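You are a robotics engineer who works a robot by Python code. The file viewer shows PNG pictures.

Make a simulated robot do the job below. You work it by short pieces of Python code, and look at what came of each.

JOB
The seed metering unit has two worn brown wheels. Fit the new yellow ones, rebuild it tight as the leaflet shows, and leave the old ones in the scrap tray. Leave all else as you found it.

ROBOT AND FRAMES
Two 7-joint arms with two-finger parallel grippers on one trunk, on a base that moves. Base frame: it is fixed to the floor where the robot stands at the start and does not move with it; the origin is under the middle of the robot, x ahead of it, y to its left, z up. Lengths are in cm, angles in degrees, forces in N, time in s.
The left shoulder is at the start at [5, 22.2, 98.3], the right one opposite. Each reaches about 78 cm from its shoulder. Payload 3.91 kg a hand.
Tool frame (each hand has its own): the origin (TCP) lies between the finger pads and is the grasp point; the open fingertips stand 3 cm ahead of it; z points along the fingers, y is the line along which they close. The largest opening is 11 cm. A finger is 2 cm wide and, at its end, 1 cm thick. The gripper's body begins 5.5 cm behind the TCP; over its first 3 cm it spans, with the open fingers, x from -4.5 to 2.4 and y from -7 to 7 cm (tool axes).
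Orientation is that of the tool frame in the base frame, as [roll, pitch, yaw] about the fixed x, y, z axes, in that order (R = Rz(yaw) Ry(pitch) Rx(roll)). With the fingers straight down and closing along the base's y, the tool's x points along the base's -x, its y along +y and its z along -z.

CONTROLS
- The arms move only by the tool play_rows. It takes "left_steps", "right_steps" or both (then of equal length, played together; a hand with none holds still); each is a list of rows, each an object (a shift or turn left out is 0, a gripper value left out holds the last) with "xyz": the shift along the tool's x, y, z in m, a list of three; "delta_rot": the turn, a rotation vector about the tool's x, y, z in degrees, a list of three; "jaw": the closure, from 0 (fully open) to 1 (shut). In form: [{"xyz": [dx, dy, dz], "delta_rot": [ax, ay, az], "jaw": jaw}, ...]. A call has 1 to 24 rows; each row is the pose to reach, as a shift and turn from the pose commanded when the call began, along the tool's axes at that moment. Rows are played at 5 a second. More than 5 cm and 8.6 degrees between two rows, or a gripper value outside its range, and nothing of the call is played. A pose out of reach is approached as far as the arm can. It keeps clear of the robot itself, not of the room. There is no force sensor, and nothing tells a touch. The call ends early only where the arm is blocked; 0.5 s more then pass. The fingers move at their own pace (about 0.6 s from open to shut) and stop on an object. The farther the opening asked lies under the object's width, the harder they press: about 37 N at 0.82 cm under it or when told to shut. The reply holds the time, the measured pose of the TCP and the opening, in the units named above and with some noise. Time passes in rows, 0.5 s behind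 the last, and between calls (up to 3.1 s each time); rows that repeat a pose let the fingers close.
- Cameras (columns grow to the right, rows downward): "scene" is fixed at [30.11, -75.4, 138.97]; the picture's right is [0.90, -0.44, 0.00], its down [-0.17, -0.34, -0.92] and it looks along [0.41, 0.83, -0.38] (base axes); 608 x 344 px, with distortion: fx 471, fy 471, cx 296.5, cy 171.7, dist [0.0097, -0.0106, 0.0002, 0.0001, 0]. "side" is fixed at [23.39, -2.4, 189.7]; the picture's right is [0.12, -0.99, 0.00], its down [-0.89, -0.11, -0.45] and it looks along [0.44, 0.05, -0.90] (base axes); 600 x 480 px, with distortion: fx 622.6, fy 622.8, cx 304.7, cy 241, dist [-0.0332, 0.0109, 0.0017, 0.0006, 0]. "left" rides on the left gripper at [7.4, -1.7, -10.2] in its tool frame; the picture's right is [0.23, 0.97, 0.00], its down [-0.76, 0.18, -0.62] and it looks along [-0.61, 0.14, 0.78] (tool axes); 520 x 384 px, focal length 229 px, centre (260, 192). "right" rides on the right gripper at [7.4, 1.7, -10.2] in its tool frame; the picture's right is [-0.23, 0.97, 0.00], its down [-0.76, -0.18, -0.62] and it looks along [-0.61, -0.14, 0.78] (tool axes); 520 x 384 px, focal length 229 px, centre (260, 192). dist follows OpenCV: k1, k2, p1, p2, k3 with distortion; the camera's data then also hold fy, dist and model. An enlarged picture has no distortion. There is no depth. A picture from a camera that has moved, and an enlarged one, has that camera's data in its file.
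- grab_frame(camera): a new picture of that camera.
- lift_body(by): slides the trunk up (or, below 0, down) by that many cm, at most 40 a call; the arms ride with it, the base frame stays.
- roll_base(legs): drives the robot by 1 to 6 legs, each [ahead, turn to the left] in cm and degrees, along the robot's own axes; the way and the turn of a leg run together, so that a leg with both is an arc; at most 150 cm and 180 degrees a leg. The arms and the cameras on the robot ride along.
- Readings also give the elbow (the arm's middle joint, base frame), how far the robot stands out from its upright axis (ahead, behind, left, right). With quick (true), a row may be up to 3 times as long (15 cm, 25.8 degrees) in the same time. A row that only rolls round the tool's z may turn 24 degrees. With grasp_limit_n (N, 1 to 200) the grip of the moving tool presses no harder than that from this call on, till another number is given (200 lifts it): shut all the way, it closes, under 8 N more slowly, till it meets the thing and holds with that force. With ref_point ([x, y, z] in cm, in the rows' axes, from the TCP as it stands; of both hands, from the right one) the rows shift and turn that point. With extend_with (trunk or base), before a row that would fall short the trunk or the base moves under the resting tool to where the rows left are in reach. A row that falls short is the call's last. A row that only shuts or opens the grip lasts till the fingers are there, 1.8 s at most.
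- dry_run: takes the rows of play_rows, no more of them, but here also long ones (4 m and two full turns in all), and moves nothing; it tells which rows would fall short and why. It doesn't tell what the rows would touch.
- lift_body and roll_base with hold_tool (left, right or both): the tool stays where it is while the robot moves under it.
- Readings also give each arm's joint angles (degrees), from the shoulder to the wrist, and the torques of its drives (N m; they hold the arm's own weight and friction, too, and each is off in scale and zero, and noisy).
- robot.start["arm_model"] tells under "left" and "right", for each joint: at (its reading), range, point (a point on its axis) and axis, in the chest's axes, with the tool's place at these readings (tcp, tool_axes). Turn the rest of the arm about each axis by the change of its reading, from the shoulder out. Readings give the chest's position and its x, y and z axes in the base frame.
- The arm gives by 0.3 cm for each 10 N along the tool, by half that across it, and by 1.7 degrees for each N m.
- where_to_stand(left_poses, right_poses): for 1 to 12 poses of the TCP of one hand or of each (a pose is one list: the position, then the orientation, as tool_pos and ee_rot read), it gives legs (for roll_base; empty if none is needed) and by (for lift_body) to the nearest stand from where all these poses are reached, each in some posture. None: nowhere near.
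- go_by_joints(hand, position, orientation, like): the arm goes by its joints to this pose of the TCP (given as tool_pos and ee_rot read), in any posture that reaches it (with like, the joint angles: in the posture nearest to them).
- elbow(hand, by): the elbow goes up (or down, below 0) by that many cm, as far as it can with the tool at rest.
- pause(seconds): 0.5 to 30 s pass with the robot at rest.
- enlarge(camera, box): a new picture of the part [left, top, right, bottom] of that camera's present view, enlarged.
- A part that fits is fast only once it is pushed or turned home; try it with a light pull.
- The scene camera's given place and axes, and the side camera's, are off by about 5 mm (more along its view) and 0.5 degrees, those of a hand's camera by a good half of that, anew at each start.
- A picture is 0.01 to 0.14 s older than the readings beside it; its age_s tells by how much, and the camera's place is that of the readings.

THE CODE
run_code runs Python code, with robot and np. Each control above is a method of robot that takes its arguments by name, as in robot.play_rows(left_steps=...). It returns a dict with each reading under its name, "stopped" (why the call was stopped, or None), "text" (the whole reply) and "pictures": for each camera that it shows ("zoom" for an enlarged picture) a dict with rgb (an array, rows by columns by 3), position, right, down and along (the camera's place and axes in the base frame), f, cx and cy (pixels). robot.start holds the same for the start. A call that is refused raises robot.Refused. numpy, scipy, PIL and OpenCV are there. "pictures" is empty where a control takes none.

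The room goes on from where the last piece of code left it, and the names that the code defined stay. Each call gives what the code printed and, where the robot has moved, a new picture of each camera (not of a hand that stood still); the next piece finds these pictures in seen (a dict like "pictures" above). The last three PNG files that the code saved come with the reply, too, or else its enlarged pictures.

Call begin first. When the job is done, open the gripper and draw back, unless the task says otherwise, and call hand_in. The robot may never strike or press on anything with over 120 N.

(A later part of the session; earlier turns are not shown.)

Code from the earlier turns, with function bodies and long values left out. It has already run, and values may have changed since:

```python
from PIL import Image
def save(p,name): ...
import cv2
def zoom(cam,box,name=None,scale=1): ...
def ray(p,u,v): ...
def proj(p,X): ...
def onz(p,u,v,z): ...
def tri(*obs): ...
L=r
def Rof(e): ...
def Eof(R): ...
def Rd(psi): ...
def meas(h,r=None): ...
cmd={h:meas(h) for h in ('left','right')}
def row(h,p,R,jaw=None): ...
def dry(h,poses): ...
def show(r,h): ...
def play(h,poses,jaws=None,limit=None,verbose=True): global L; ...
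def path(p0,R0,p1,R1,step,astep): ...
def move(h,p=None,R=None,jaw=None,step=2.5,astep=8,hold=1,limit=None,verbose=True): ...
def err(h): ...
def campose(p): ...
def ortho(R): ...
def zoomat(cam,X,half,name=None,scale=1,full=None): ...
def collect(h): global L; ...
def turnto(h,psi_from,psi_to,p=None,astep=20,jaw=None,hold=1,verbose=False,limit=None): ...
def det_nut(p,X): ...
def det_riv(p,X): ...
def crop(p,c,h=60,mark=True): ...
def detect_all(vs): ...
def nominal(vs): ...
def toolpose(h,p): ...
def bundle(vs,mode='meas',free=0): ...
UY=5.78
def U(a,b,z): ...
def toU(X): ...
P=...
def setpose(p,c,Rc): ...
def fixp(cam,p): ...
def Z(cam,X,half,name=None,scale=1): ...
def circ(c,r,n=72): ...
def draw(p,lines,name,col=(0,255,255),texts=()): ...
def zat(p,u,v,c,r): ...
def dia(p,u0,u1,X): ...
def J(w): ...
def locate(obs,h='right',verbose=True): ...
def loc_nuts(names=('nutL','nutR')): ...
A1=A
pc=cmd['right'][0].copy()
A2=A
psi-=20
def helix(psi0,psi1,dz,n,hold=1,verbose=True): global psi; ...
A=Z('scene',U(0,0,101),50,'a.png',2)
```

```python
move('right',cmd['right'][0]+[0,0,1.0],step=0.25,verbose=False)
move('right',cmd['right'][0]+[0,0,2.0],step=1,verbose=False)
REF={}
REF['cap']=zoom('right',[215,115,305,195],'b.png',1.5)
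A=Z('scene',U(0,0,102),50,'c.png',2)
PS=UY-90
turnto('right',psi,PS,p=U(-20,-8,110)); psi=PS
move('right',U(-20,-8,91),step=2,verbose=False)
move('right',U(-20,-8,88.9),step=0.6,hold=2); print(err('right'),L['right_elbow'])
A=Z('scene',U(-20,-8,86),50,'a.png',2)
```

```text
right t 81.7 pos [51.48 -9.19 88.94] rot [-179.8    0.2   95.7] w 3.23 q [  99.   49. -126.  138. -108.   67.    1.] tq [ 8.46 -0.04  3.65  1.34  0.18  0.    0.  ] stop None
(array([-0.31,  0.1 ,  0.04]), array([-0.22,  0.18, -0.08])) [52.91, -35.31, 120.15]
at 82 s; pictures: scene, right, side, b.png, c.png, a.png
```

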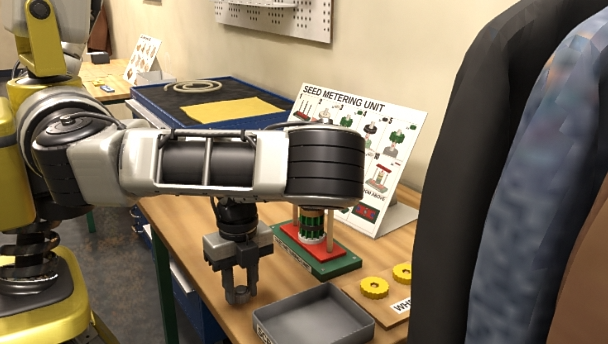

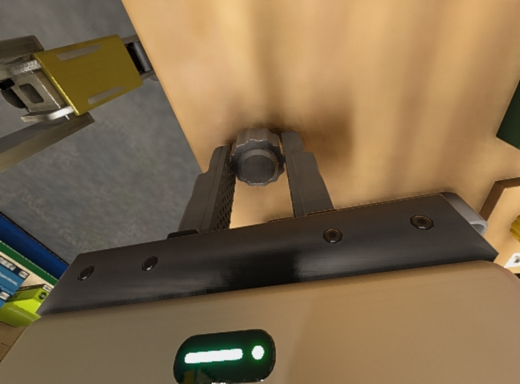

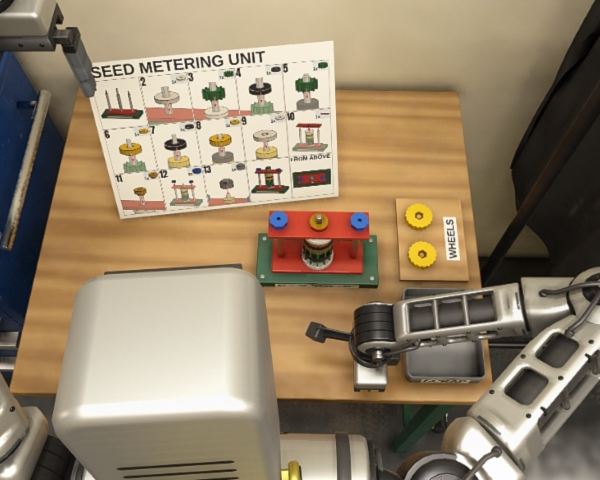

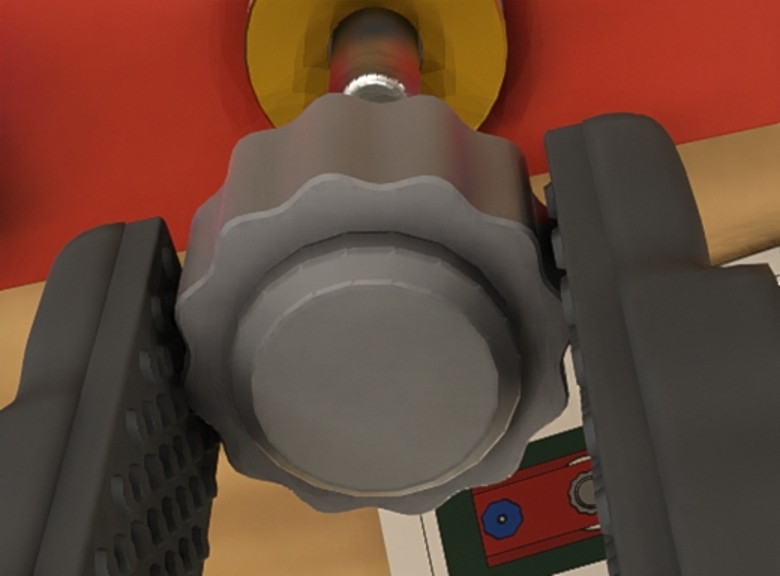

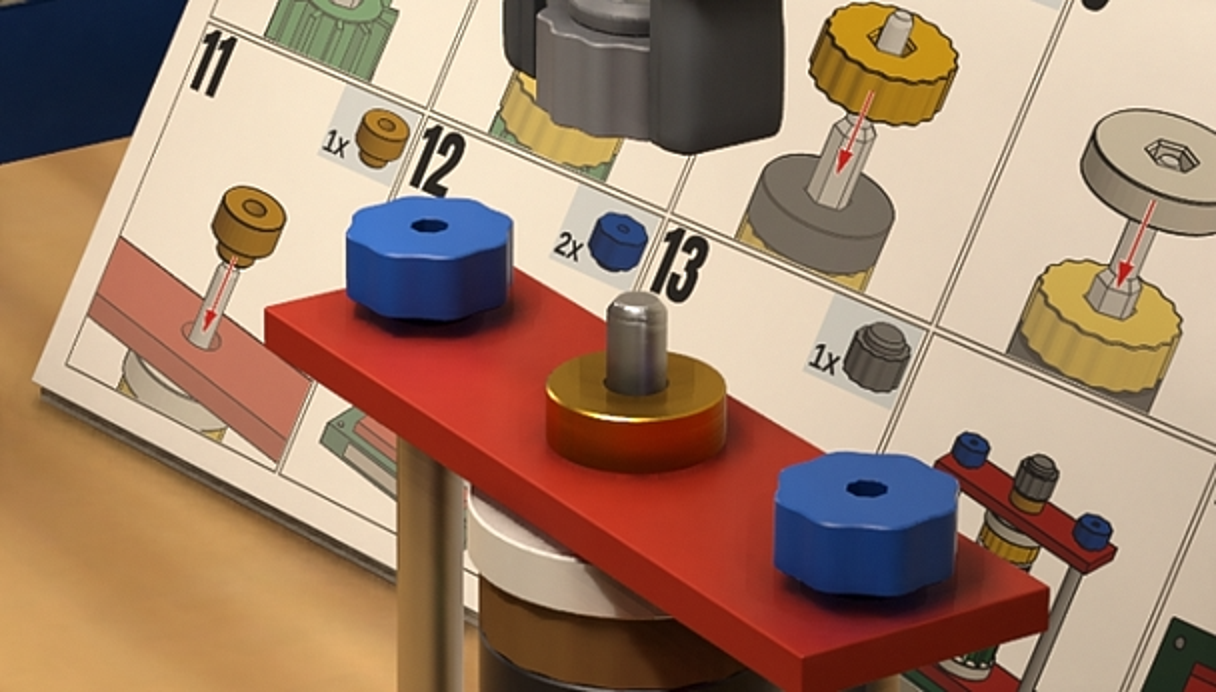

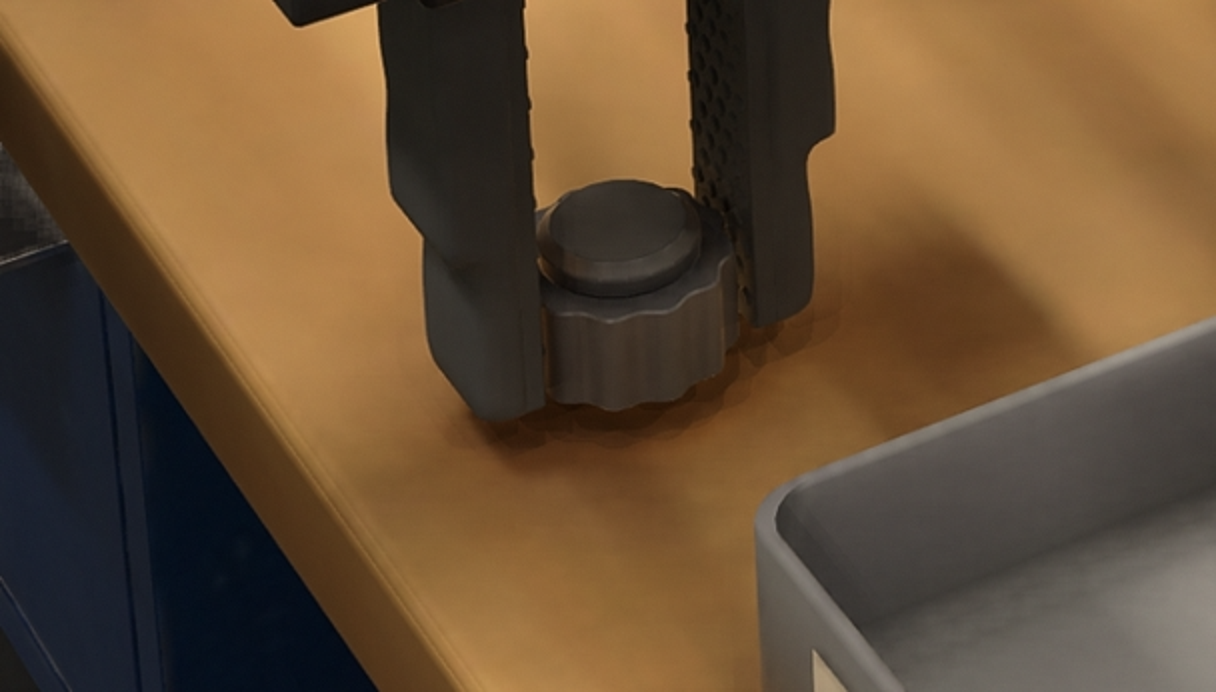

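```python
def gray(p): return cv2.cvtColor(p['rgb'],cv2.COLOR_RGB2GRAY).astype(np.float32)
def shift(p0,p1,box,m=40):
    u0,v0,u1,v1=[int(x) for x in box]; g0=gray(p0); g1=gray(p1)
    T=g0[v0:v1,u0:u1]; g1=np.pad(g1,m,mode='edge'); S=g1[v0:v1+2*m,u0:u1+2*m]
    r=cv2.matchTemplate(S,T,cv2.TM_CCOEFF_NORMED); j,i=np.unravel_index(np.argmax(r),r.shape)
    def sub(a,b,c): return 0.5*(a-c)/(a-2*b+c) if (a-2*b+c)!=0 else 0
    du=sub(*r[j,i-1:i+2]) if 0<i<r.shape[1]-1 else 0; dv=sub(*r[j-1:j+2,i]) if 0<j<r.shape[0]-1 else 0
    return np.array([i-m+du,j-m+dv]),r[j,i]
def steps_down(zs,track=(0,0,-3.0),cam='scene',sz=45):
    """step cmd z through zs; prints the seen vertical travel of a patch on the hand"""
    pc,Rc=cmd['right']; X=pc+Rc@np.array(track,float); z0=pc[2]
    a=Z(cam,X,50); u,v=proj(a,X); k=proj(a,X-[0,0,1])-np.array([u,v]); last=a; tot=np.zeros(2)
    for z in zs:
        move('right',np.r_[cmd['right'][0][:2],z],step=0.15,hold=1,verbose=False)
        b=Z(cam,X,50); d,q=shift(last,b,[u-sz+tot[0],v-sz+tot[1],u+sz+tot[0],v+sz+tot[1]]); tot+=d; last=b
        print('cmd z %.2f cmd down %.2f seen down %.3f side %.3f q %.2f read z %.2f'%(z,z0-z,tot@k/(k@k),np.cross(k,tot)/(k@k),q,L['right_tool_pos'][2]),np.array(L['right_joint torques']))
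    return last
a=steps_down([88.6,88.45,88.3,88.2],track=(0,0,0.5),sz=70)
Image.fromarray(a['rgb']).save('a.png')
```

```text
cmd z 88.60 cmd down 0.30 seen down 0.321 side -0.175 q 0.99 read z 88.60 [ 8.09 -0.09  3.67  1.57  0.16  0.01  0.  ]
cmd z 88.45 cmd down 0.45 seen down 0.384 side -0.163 q 1.00 read z 88.51 [ 7.6  -0.76  3.43  1.11  0.05 -0.1   0.04]
cmd z 88.30 cmd down 0.60 seen down 0.623 side -0.175 q 0.99 read z 88.37 [ 7.42 -0.72  3.42  1.06  0.07 -0.05  0.04]
cmd z 88.20 cmd down 0.70 seen down 0.670 side -0.170 q 1.00 read z 88.30 [ 7.68 -0.63  3.5   1.09  0.04 -0.09  0.03]
at 84 s; pictures: scene, right, side, a.png
```

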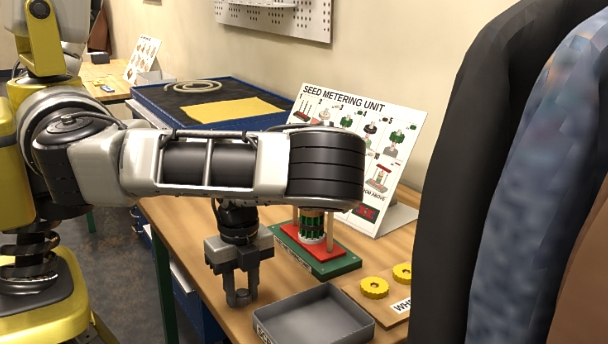

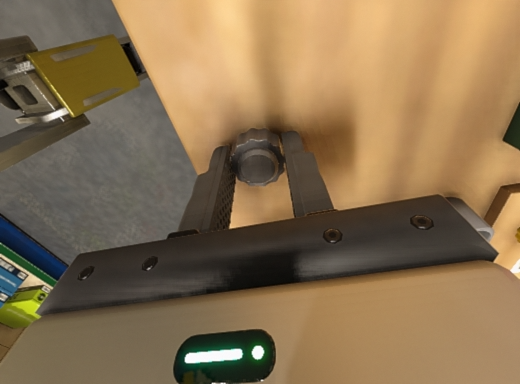

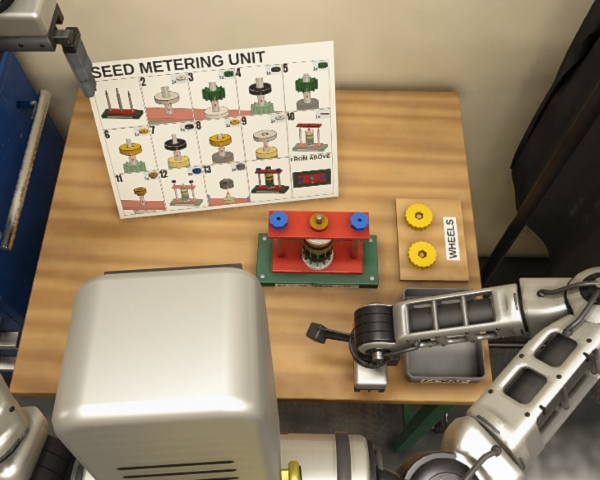

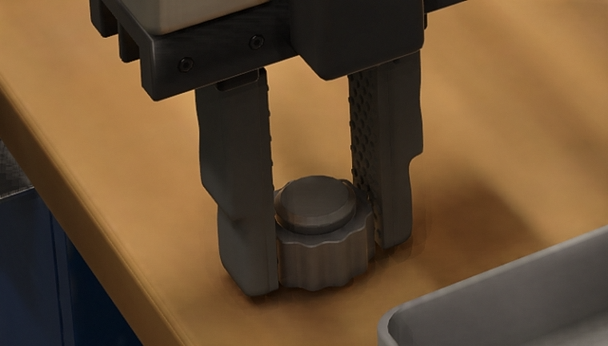

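```python
a=steps_down([88.1,88.0],track=(0,0,0.5),sz=70)
A=Z('scene',U(-20,-8,86),50,'a.png',2)
```

```text
cmd z 88.10 cmd down 0.10 seen down 0.097 side -0.012 q 0.99 read z 88.14 [ 7.64 -0.69  3.5   1.23  0.05 -0.1   0.04]
cmd z 88.00 cmd down 0.20 seen down 0.192 side -0.017 q 1.00 read z 88.11 [ 7.23 -0.26  3.18  1.3   0.03 -0.13  0.04]
at 85 s; pictures: scene, side, a.png
```

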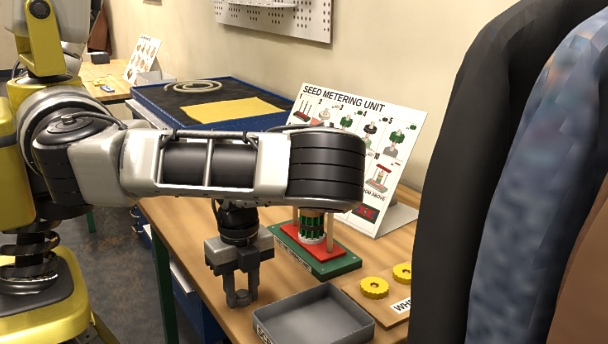

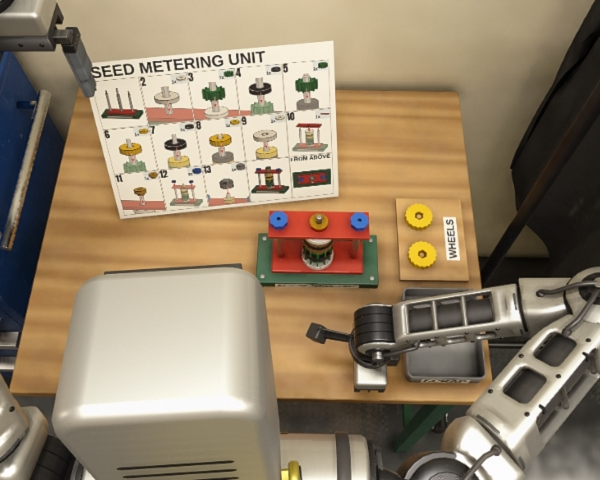

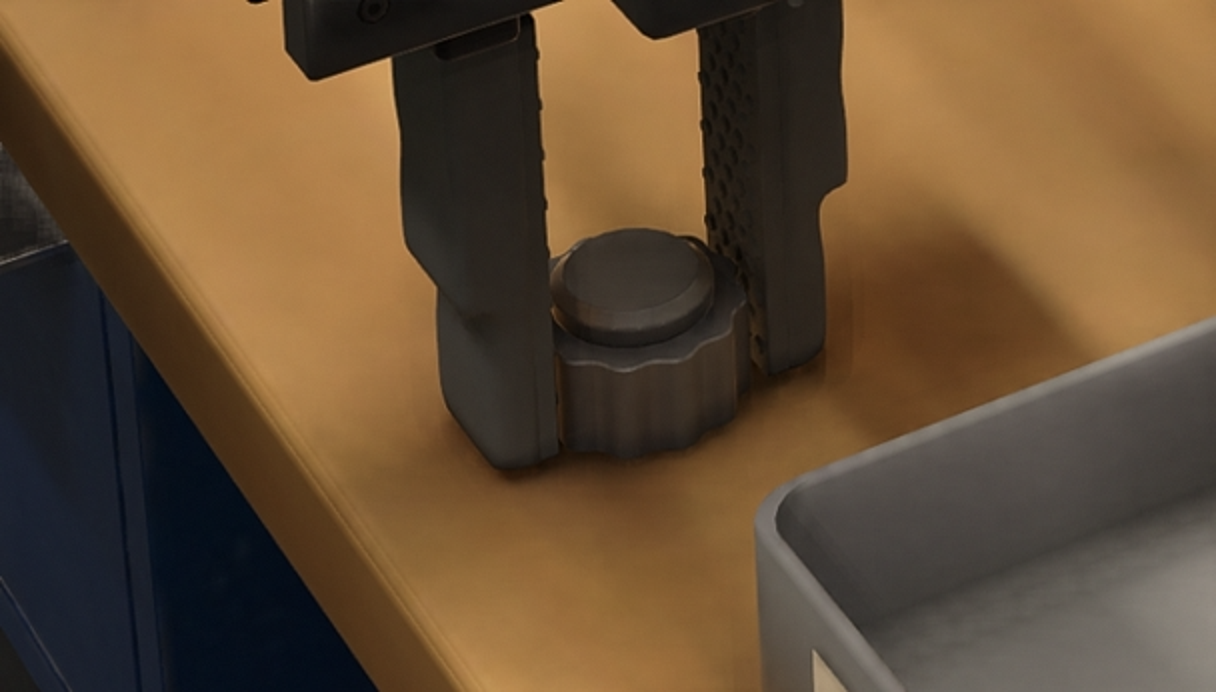

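```python
a=steps_down([87.9,87.8],track=(0,0,0.5),sz=70)
```

```text
cmd z 87.90 cmd down 0.10 seen down 0.026 side 0.001 q 1.00 read z 88.11 [ 6.96 -0.24  3.1   1.01  0.07 -0.14 -0.01]
cmd z 87.80 cmd down 0.20 seen down 0.028 side 0.006 q 1.00 read z 88.11 [ 6.91 -0.02  2.72  1.05  0.15 -0.19 -0.02]
at 86 s; pictures: scene, side, 347_zoom.png, 349_zoom.png, 350_zoom.png
```

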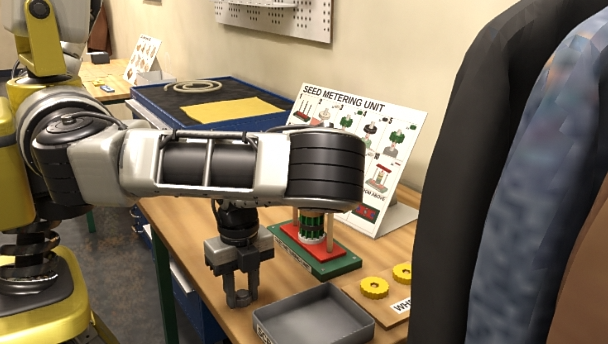

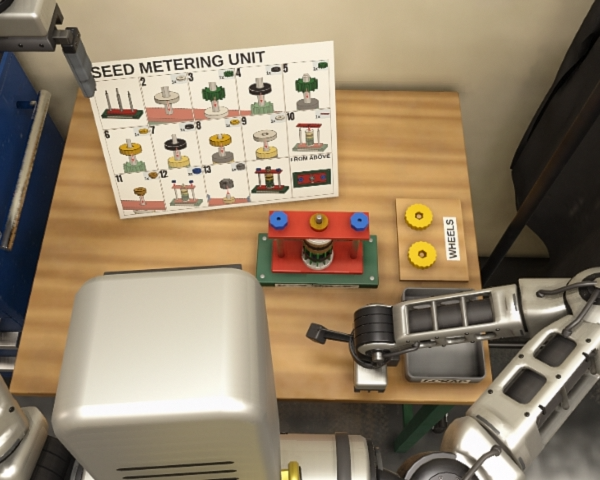

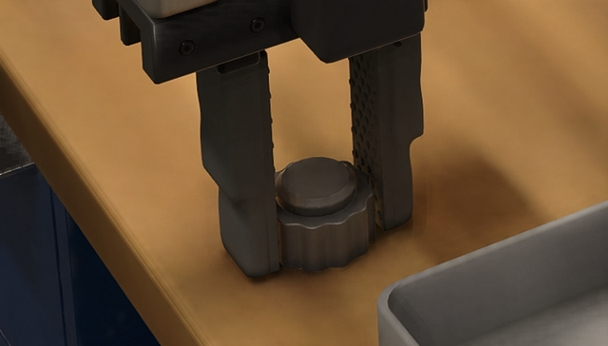

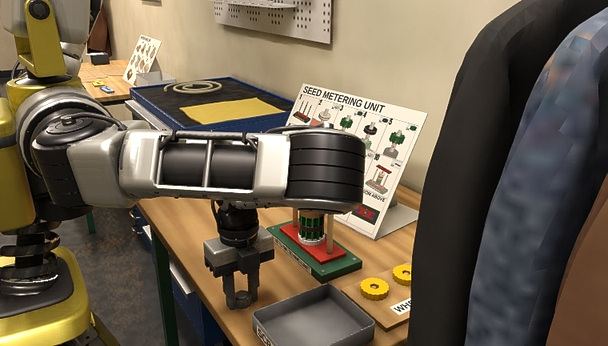

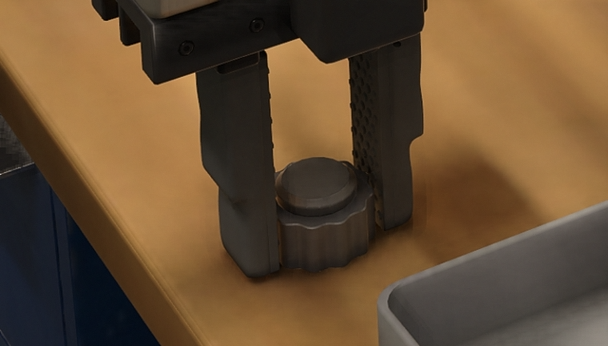

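```python
PARK={}
move('right',U(-20,-8,87.95),verbose=False)
PARK['cap']=(cmd['right'][0].copy(),psi,meas('right')[0])
move('right',jaw=J(4.8),hold=3,verbose=False)
move('right',U(-20,-8,93),step=1.2,verbose=False)
B=Z('right',U(-20,-8,86),80,'b.png',1.5)
move('right',U(-20,-8,109),step=3,verbose=False)
move('right',U(0,-6.5,109),step=3,verbose=False)
turnto('right',psi,UY-180); psi=UY-180
move('right',U(0,-6.5,106.5),step=1,hold=2); p,R=loc_nuts()
B=Z('right',U(0,-3,101),130,'a.png',2)
```

```text
right t 95.5 pos [ 71.5   -5.87 106.28] rot [-179.7    0.2    6. ] w 4.81 q [ 119.   33. -117.   93.  -66.   80.   51.] tq [12.33 -0.29  5.01 -2.01  0.14 -0.04  0.02] stop None
true U [-0.069, -6.553, 106.444] true-cmd [-0.064, -0.06, -0.056] rot [0.21 0.31 0.13] res [-0.002, -0.002, 0.002, 0.002]
at 96 s; pictures: scene, right, side, b.png, a.png
```

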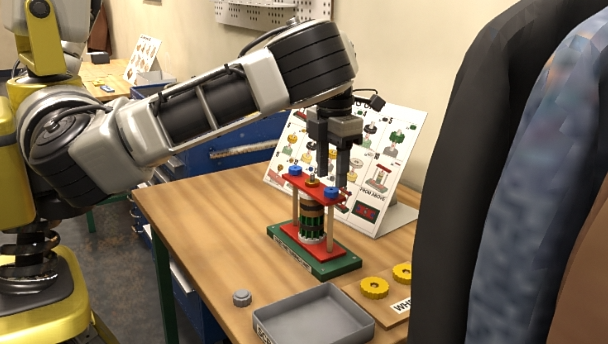

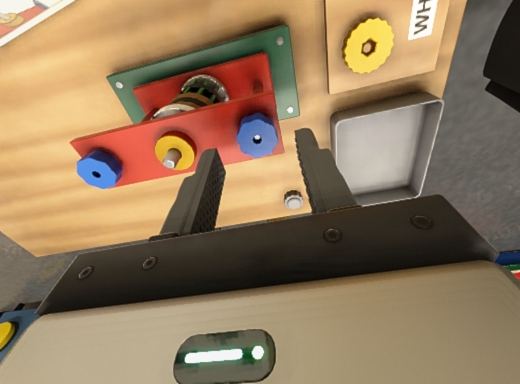

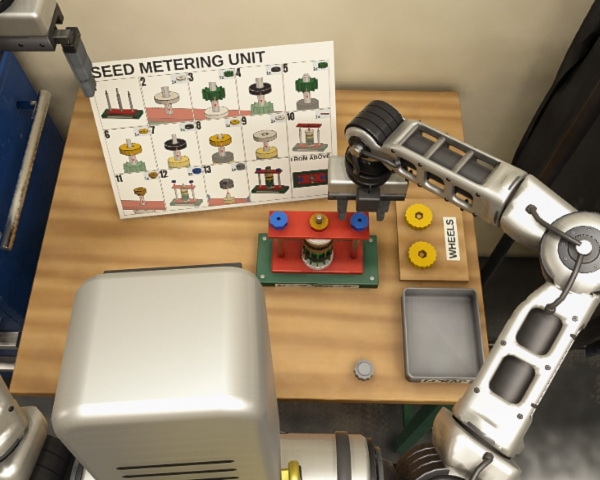

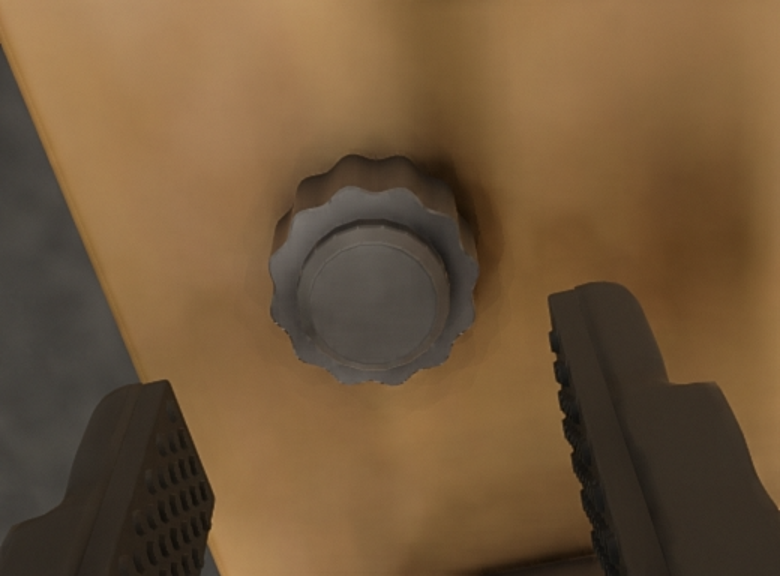

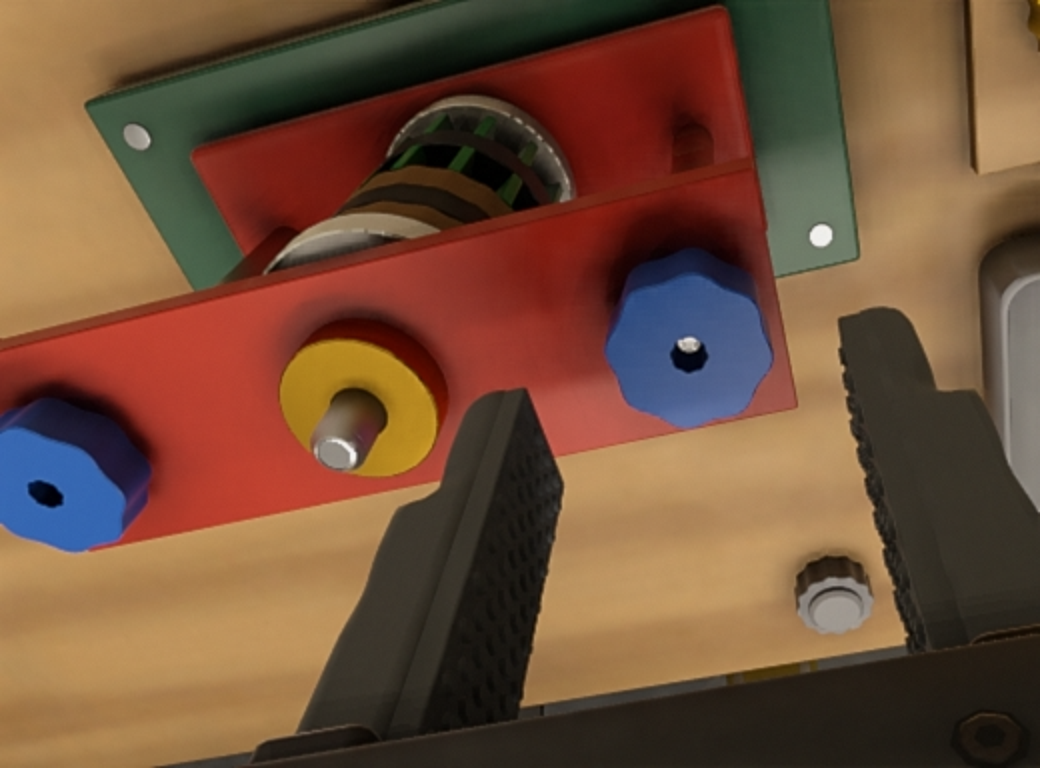

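```python
def goto_true(X,loc,step=0.6,tol=0.03,n=3):
    for i in range(n):
        p,R=loc()
        if np.linalg.norm(np.array(X)-p)<tol: break
        move('right',cmd['right'][0]+np.array(X)-p,step=step,hold=2,verbose=False)
    return p,R
move('right',jaw=J(4.3),verbose=False)
turnto('right',psi,UY-247.5); psi=UY-247.5
loc_nuts(); 
p,R=goto_true(U(0,-6.5,103.55),lambda:loc_nuts(('nutR',)),tol=0.05)
move('right',jaw=J(3.5),hold=1,verbose=False)
move('right',jaw=1,hold=5,limit=200); p,R=loc_nuts(('nutR',))
A0=Z('scene',P['nutR'],50,None,2)
for k in range(4):
    turnto('right',psi,psi+5,astep=2.5,verbose=True); psi+=5; print(err('right'))
A=Z('scene',P['nutR'],50,'a.png',2)
B=Z('right',P['nutR'],70,'b.png',1.5)
```

```text
true U [-0.087, -6.532, 106.354] true-cmd [-0.084, -0.04, -0.146] rot [ 0.18  0.31 -0.06] res [-0.0, 0.0]
true U [-0.086, -6.532, 106.354] true-cmd [-0.083, -0.04, -0.146] rot [ 0.18  0.31 -0.06] res [-0.0, 0.0]
true U [-0.053, -6.507, 103.672] true-cmd [-0.135, -0.053, -0.024] rot [0.18 0.25 0.1 ] res [-0.0, -0.0]
true U [-0.063, -6.443, 103.484] true-cmd [-0.203, -0.002, -0.09] rot [0.22 0.21 0.06] res [-0.0, -0.0]
right t 102.9 pos [ 71.57  -5.79 103.62] rot [-179.9    0.3  -61.8] w 2.82 q [ 121.   30. -126.   94.  -63.   71.  117.] tq [11.92 -1.03  4.5  -2.65  0.27  0.31 -0.02] stop None
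true U [0.039, -6.512, 103.686] true-cmd [-0.163, -0.01, 0.046] rot [ 0.28  0.11 -0.03] res [-0.0, 0.0]
right t 103.6 pos [ 71.57  -5.79 103.62] rot [180.    0.3 -57.1] w 2.82 q [ 121.   31. -126.   94.  -63.   72.  113.] tq [11.95 -0.14  4.95 -2.25 -0.06  0.1  -0.16] stop None
(array([-0.17, -0.01, -0.02]), array([ 0.25,  0.16, -0.38]))
right t 104.3 pos [ 71.58  -5.78 103.62] rot [-180.     0.1  -52.2] w 2.82 q [ 120.   31. -125.   94.  -64.   72.  108.] tq [12.   -0.52  4.79 -2.11  0.01 -0.12 -0.1 ] stop None
(array([-0.16,  0.  , -0.02]), array([ 0.08,  0.06, -0.48]))
right t 105.1 pos [ 71.58  -5.78 103.62] rot [180.    0.1 -47. ] w 2.82 q [ 121.   31. -126.   94.  -63.   72.  103.] tq [12.11 -0.25  4.58 -2.18  0.01  0.11 -0.09] stop None
(array([-0.16,  0.  , -0.02]), array([ 0.07,  0.07, -0.28]))
right t 105.7 pos [ 71.59  -5.77 103.62] rot [179.9   0.2 -42.1] w 2.82 q [ 120.   31. -125.   94.  -64.   72.   98.] tq [12.16 -0.28  4.77 -1.93 -0.02 -0.11 -0.04] stop None
(array([-0.15,  0.01, -0.02]), array([ 0.06,  0.22, -0.38]))
at 106 s; pictures: scene, right, side, a.png, b.png
```

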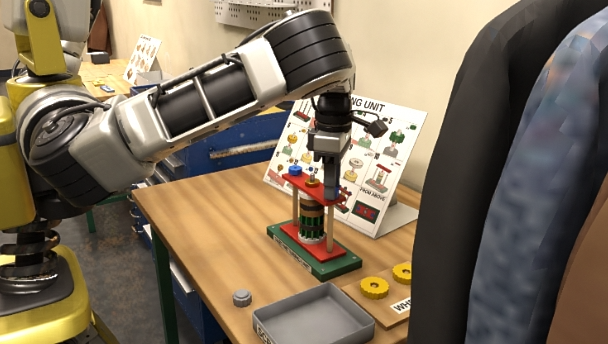

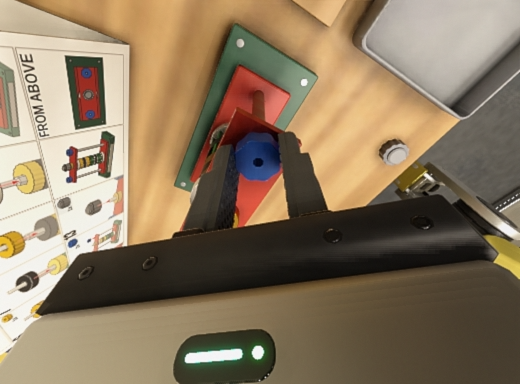

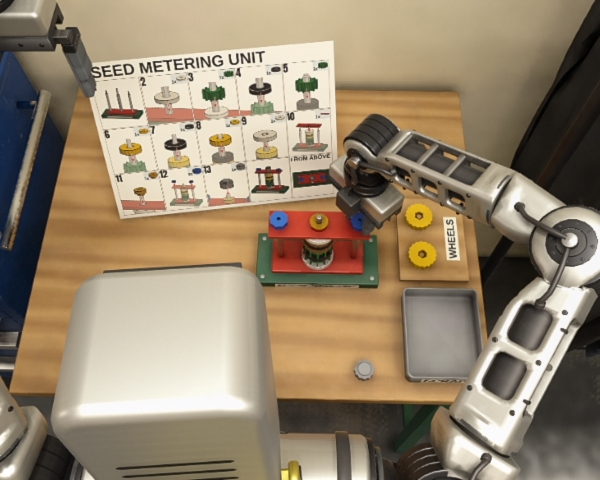

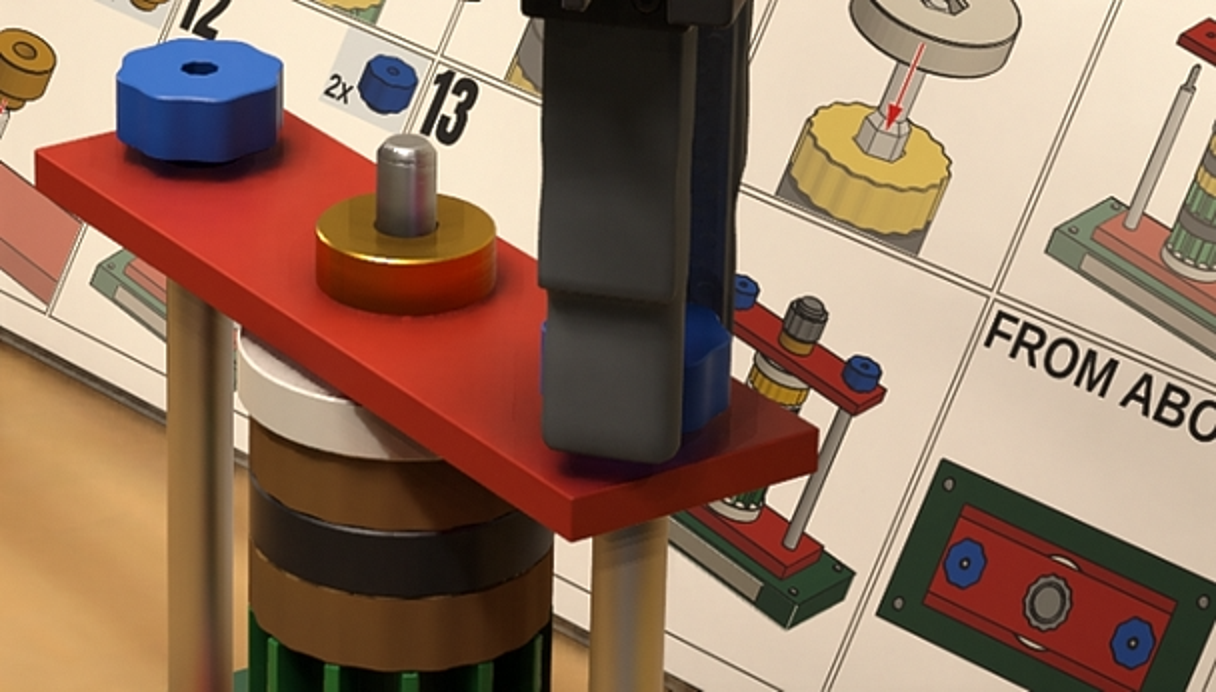

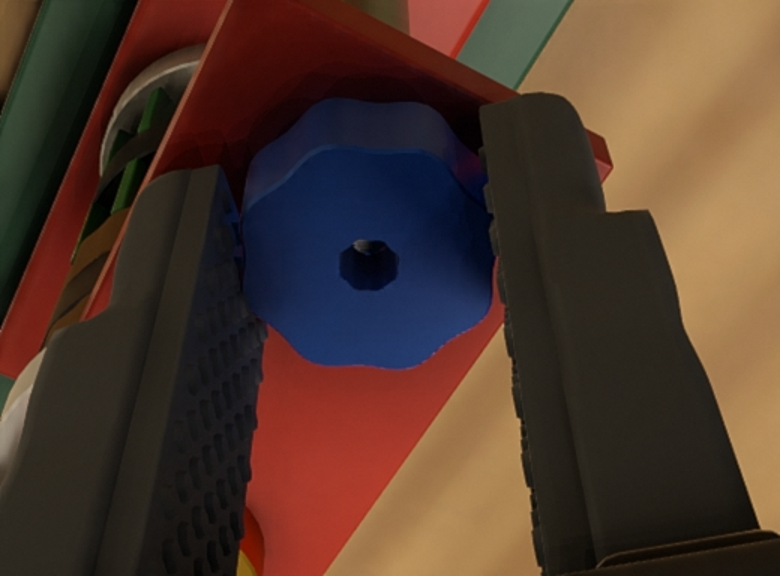

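```python
def nut_z(b,zg):
    X=U(0,b,zg); z=Z('scene',X,50); uv=proj(z,X); h=42
    u0,v0=int(uv[0])-h,int(uv[1])-h
    q=dict(z); q['rgb']=z['rgb'][v0:v0+2*h,u0:u0+2*h]; q['cx']=z['cx']-u0; q['cy']=z['cy']-v0
    c=det_nut(q,X)
    if c is None: return None
    k=proj(q,X+[0,0,1])-proj(q,X); d=c-proj(q,X)
    return round(zg+d@k/(k@k),3), round(float(np.cross(k,d)/(k@k)),3)
helix(psi,UY-112.5,0.05,10); print(err('right'))
helix(psi,UY+22.5,0.07,12); print(err('right'))
A=Z('scene',P['nutR'],50,'a.png',2)
print(nut_z(6.5,101.77),nut_z(-6.5,101.9))
B=Z('right',P['nutR'],70,'b.png',1.5)
```

```text
right t 108.1 pos [ 71.52  -5.73 103.62] rot [-179.9    0.    73.5] w 2.82 q [ 112.   35. -113.   93.  -72.   80.  -14.] tq [12.85  1.04  5.24 -2.44 -0.39  0.66 -0.02] stop None
(array([-0.22,  0.05, -0.07]), array([0.03, 0.1 , 0.22]))
right t 110.9 pos [ 71.49  -5.75 103.66] rot [ 179.9   -0.4 -151.3] w 2.82 q [ 105.   36. -103.   93.  -78.   86. -148.] tq [13.56  0.59  6.11 -2.15 -0.42  0.08 -0.04] stop None
(array([-0.25,  0.03, -0.1 ]), array([-0.1 ,  0.4 ,  0.42]))
(np.float64(101.766), 0.006) (np.float64(101.853), -0.006)
at 111 s; pictures: scene, right, side, a.png, b.png
```

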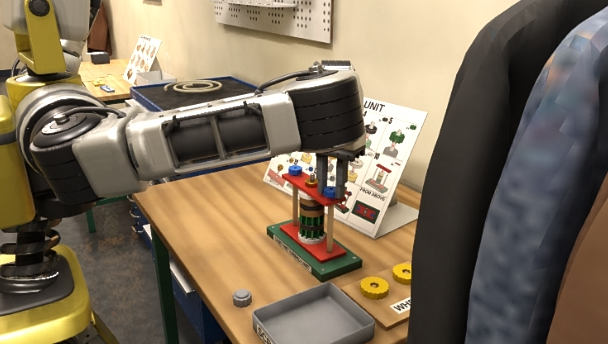

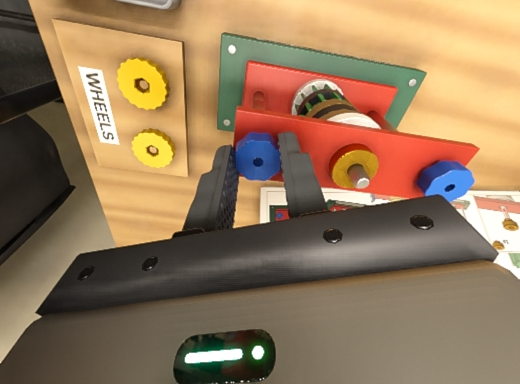

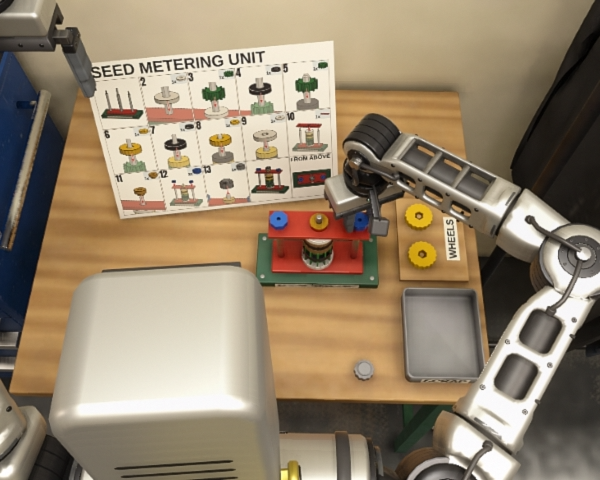

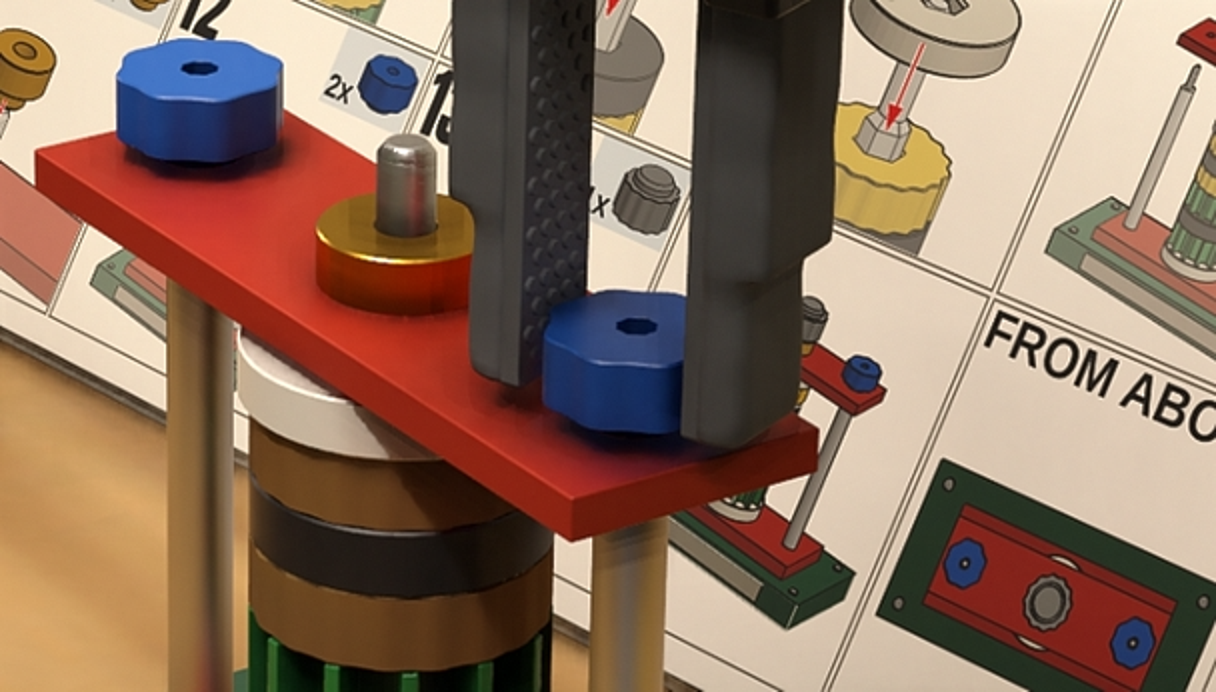

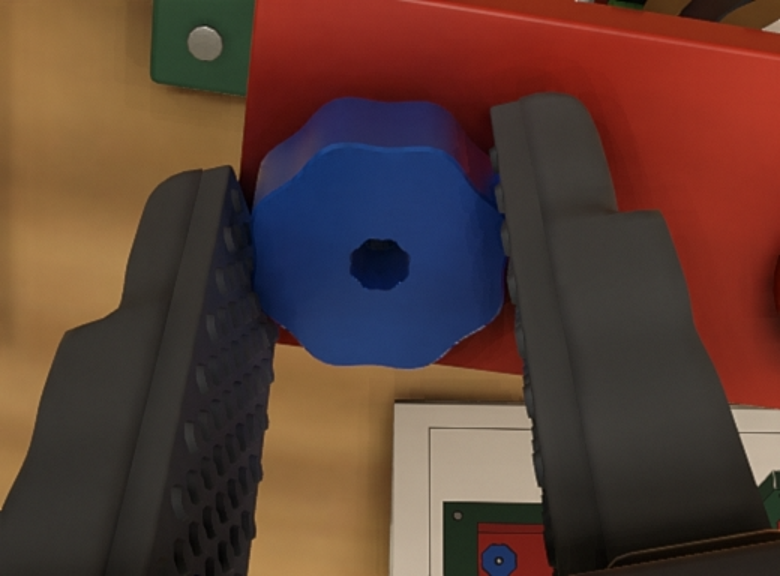

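```python
PA,PB=UY-247.5,UY+22.5
def unscrew_stroke(b,xy,znut,pitch=0.115):
    """hand is at PB. release, go back, grip, turn, light pull. returns nut top z before/after pull"""
    global psi
    zc=znut+1.82
    move('right',np.r_[xy[:2],zc],jaw=J(4.0),hold=2,verbose=False)
    turnto('right',psi,PA,astep=22.5); psi=PA
    move('right',jaw=J(3.3),hold=0,verbose=False)
    move('right',jaw=1,hold=3,verbose=False); w=L['right_width']
    helix(psi,PB,pitch*0.75+0.06,16,verbose=False); tq=L['right_joint torques']
    a=nut_z(b,znut+0.1)
    move('right',cmd['right'][0]+[0,0,0.2],hold=1,verbose=False)
    c=nut_z(b,znut+0.2)
    print('w',w,'nut z',a,'pulled',c,'err',err('right')[0],np.array(tq))
    return a[0],c[0]
xyR=U(0.15,-6.5,0)
pc=cmd['right'][0].copy()
move('right',pc+[0,0,0.15],verbose=False); print(nut_z(-6.5,101.9)); move('right',pc,verbose=False)
zn=101.853; nR=1
for i in range(3):
    a,c=unscrew_stroke(-6.5,xyR,zn); nR+=1
    if c-a>0.08: print('free'); break
    move('right',cmd['right'][0]-[0,0,0.22],hold=0,verbose=False); zn=a
A=Z('scene',P['nutR'],50,'a.png',2)
```

```text
(np.float64(101.852), -0.003)
w 2.84 nut z (np.float64(101.924), -0.009) pulled (np.float64(101.92), -0.001) err [-0.21  0.02 -0.27] [15.04 -0.17  6.68 -1.37  0.05  0.13  0.05]
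w 2.85 nut z (np.float64(101.999), -0.009) pulled (np.float64(101.998), -0.003) err [-0.05  0.   -0.37] [12.41  0.54  5.45 -1.95 -0.36 -0.01 -0.05]
w 2.86 nut z (np.float64(102.074), 0.014) pulled (np.float64(102.071), 0.011) err [-0.12  0.06 -0.32] [12.94  0.56  5.69 -1.25  0.18  0.7  -0.06]
at 144 s; pictures: scene, side, a.png
```

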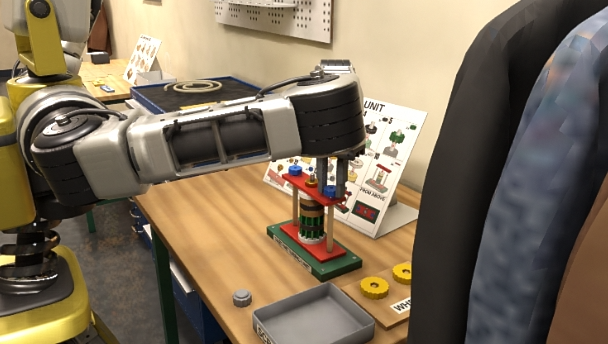

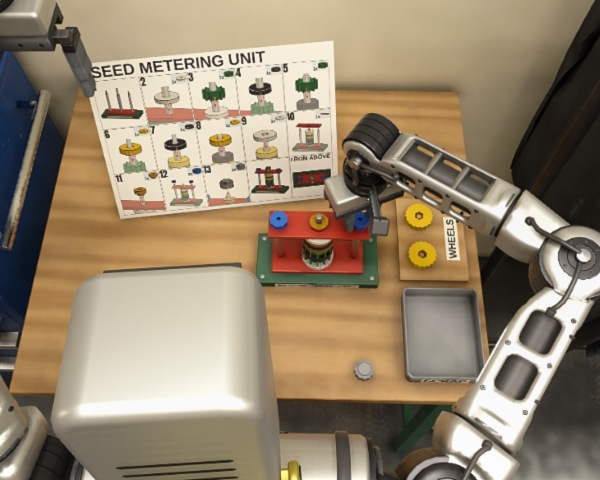

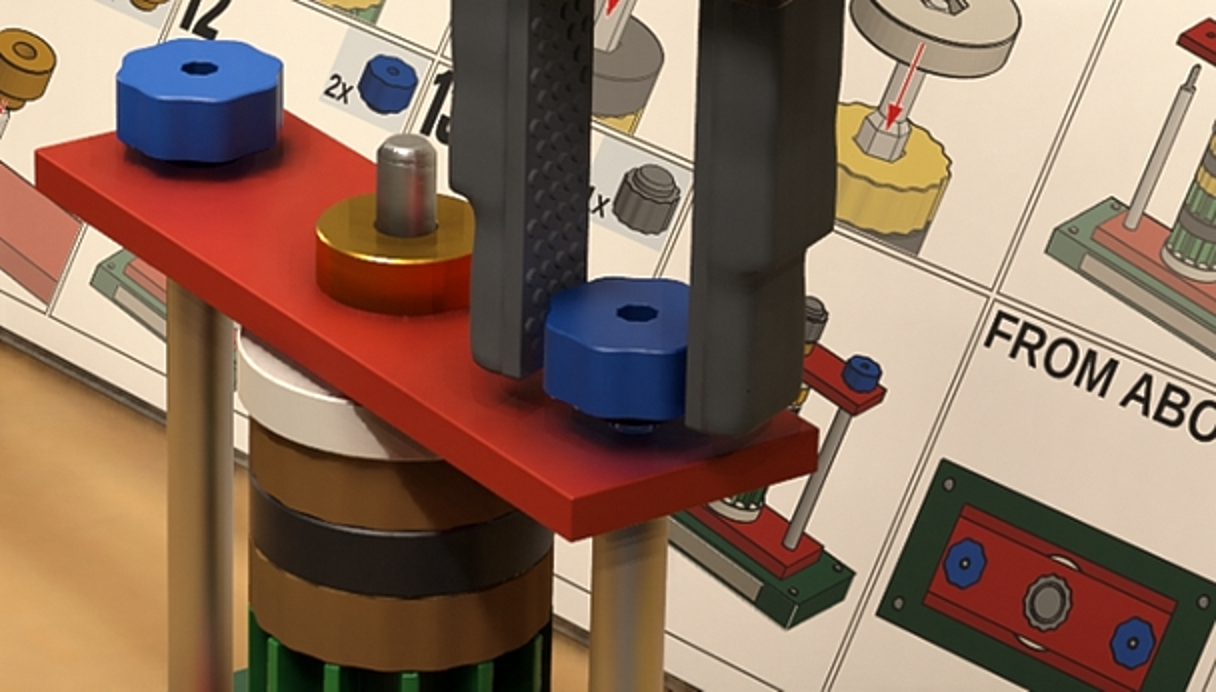

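```python
print(L['right_elbow'],L['right_joint angles'],L['chest position'])
for i in range(4):
    a,c=unscrew_stroke(-6.5,xyR,zn,pitch=0.1); nR+=1
    if c-a>0.08: print('free'); break
    move('right',cmd['right'][0]-[0,0,0.22],hold=0,verbose=False); zn=a
print(nR,L['right_elbow'],L['right_joint angles'],L['chest position'])
A=Z('scene',P['nutR'],50,'a.png',2)
```

```text
[55.99, -30.08, 124.31] [104.3, 36.6, -101.1, 93.5, -78.8, 87.2, -147.6] [22.89, 5.43, 118.12]
w 2.83 nut z (np.float64(102.146), -0.001) pulled (np.float64(102.145), 0.015) err [-0.2   0.08 -0.35] [13.16  1.01  5.9  -1.41  0.07  0.67 -0.07]
w 2.82 nut z (np.float64(102.309), 0.043) pulled None err [-0.13  0.07  0.08] [13.14  0.05  5.6  -1.13  0.11  0.07  0.04]
Traceback (most recent call last):
  File "code33", line 3, in <module>
    a,c=unscrew_stroke(-6.5,xyR,zn,pitch=0.1); nR+=1
        ~~~~~~~~~~~~~~^^^^^^^^^^^^^^^^^^^^^^^
  File "code32", line 15, in unscrew_stroke
    return a[0],c[0]
                ~^^^
TypeError: 'NoneType' object is not subscriptable
at 164 s; pictures: scene, right, side, 464_zoom.png, 466_zoom.png, 467_zoom.png
```

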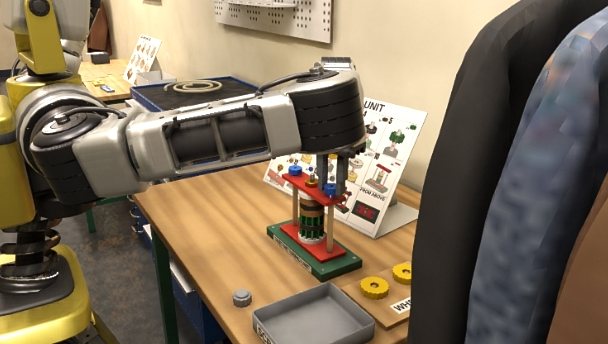

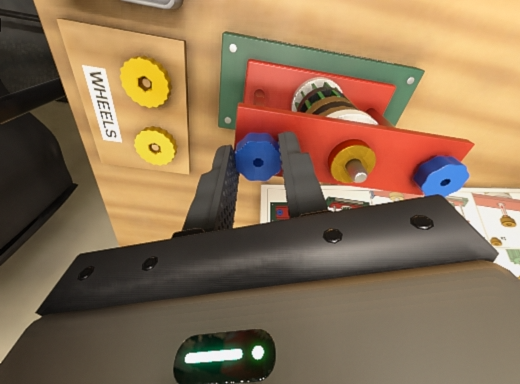

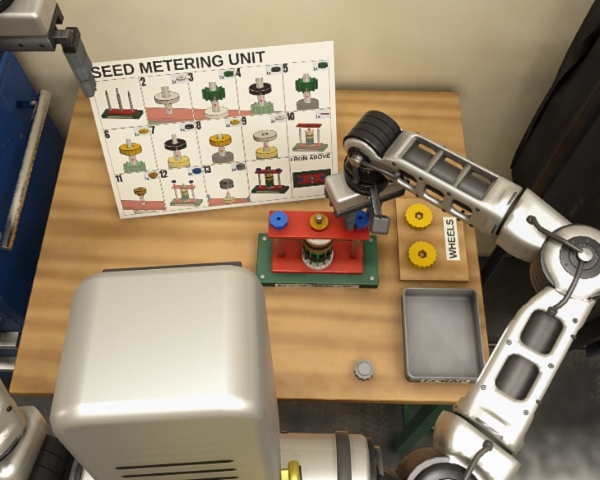

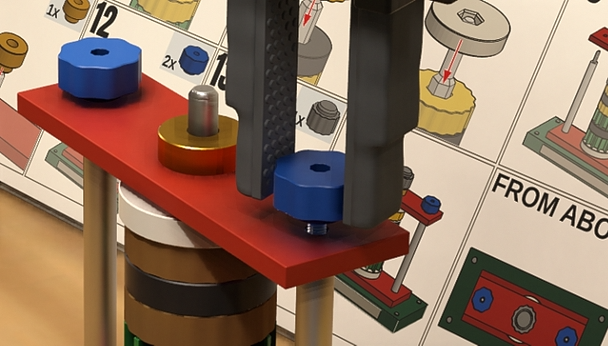

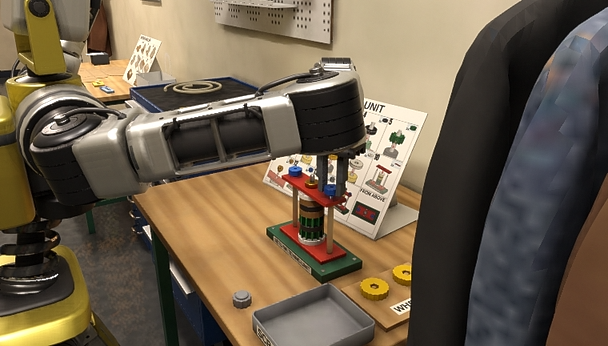

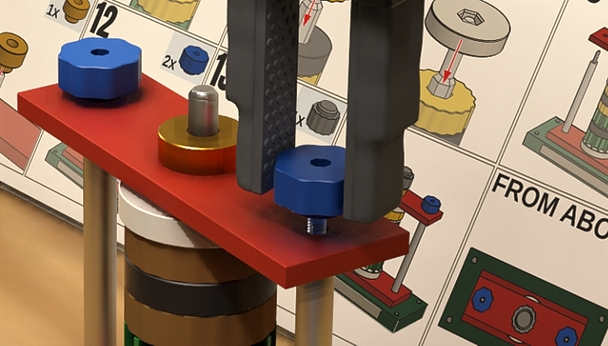

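```python
move('right',cmd['right'][0]+[0,0,1.0],step=0.25,verbose=False)
A=Z('scene',P['nutR'],50,'b.png',2)
move('right',np.r_[cmd['right'][0][:2],109],step=1.5,verbose=False)
REF['nutR']=zoom('right',[215,115,305,195])
turnto('right',psi,PS,p=U(-20,-2,109)); psi=PS
move('right',U(-20,-2,91),step=2.5,verbose=False)
move('right',U(-20,-2,88.8),step=0.5,hold=2)
a=steps_down([88.5,88.4,88.3,88.2],track=(0,0,0.5),sz=70)
A=Z('scene',U(-20,-2,86),50,'a.png',2)
```

```text
right t 173.1 pos [50.85 -3.37 88.91] rot [-179.8   -0.1   95.9] w 2.82 q [ 102.   30. -128.  134. -105.   60.   14.] tq [ 9.61  0.18  3.67  1.09  0.15 -0.02  0.01] stop None
cmd z 88.50 cmd down 0.30 seen down 0.163 side 0.010 q 1.00 read z 88.55 [ 8.78 -0.4   3.5   0.73  0.05 -0.07  0.04]
cmd z 88.40 cmd down 0.40 seen down 0.315 side 0.015 q 1.00 read z 88.46 [ 8.95 -0.26  3.61  0.86  0.13 -0.05  0.  ]
cmd z 88.30 cmd down 0.50 seen down 0.303 side 0.002 q 0.99 read z 88.38 [ 8.53 -0.27  3.56  0.68  0.01 -0.16  0.  ]
cmd z 88.20 cmd down 0.60 seen down 0.297 side 0.002 q 1.00 read z 88.38 [ 8.51  0.18  3.23  0.75  0.11 -0.18 -0.01]
at 175 s; pictures: scene, right, side, b.png, a.png
```

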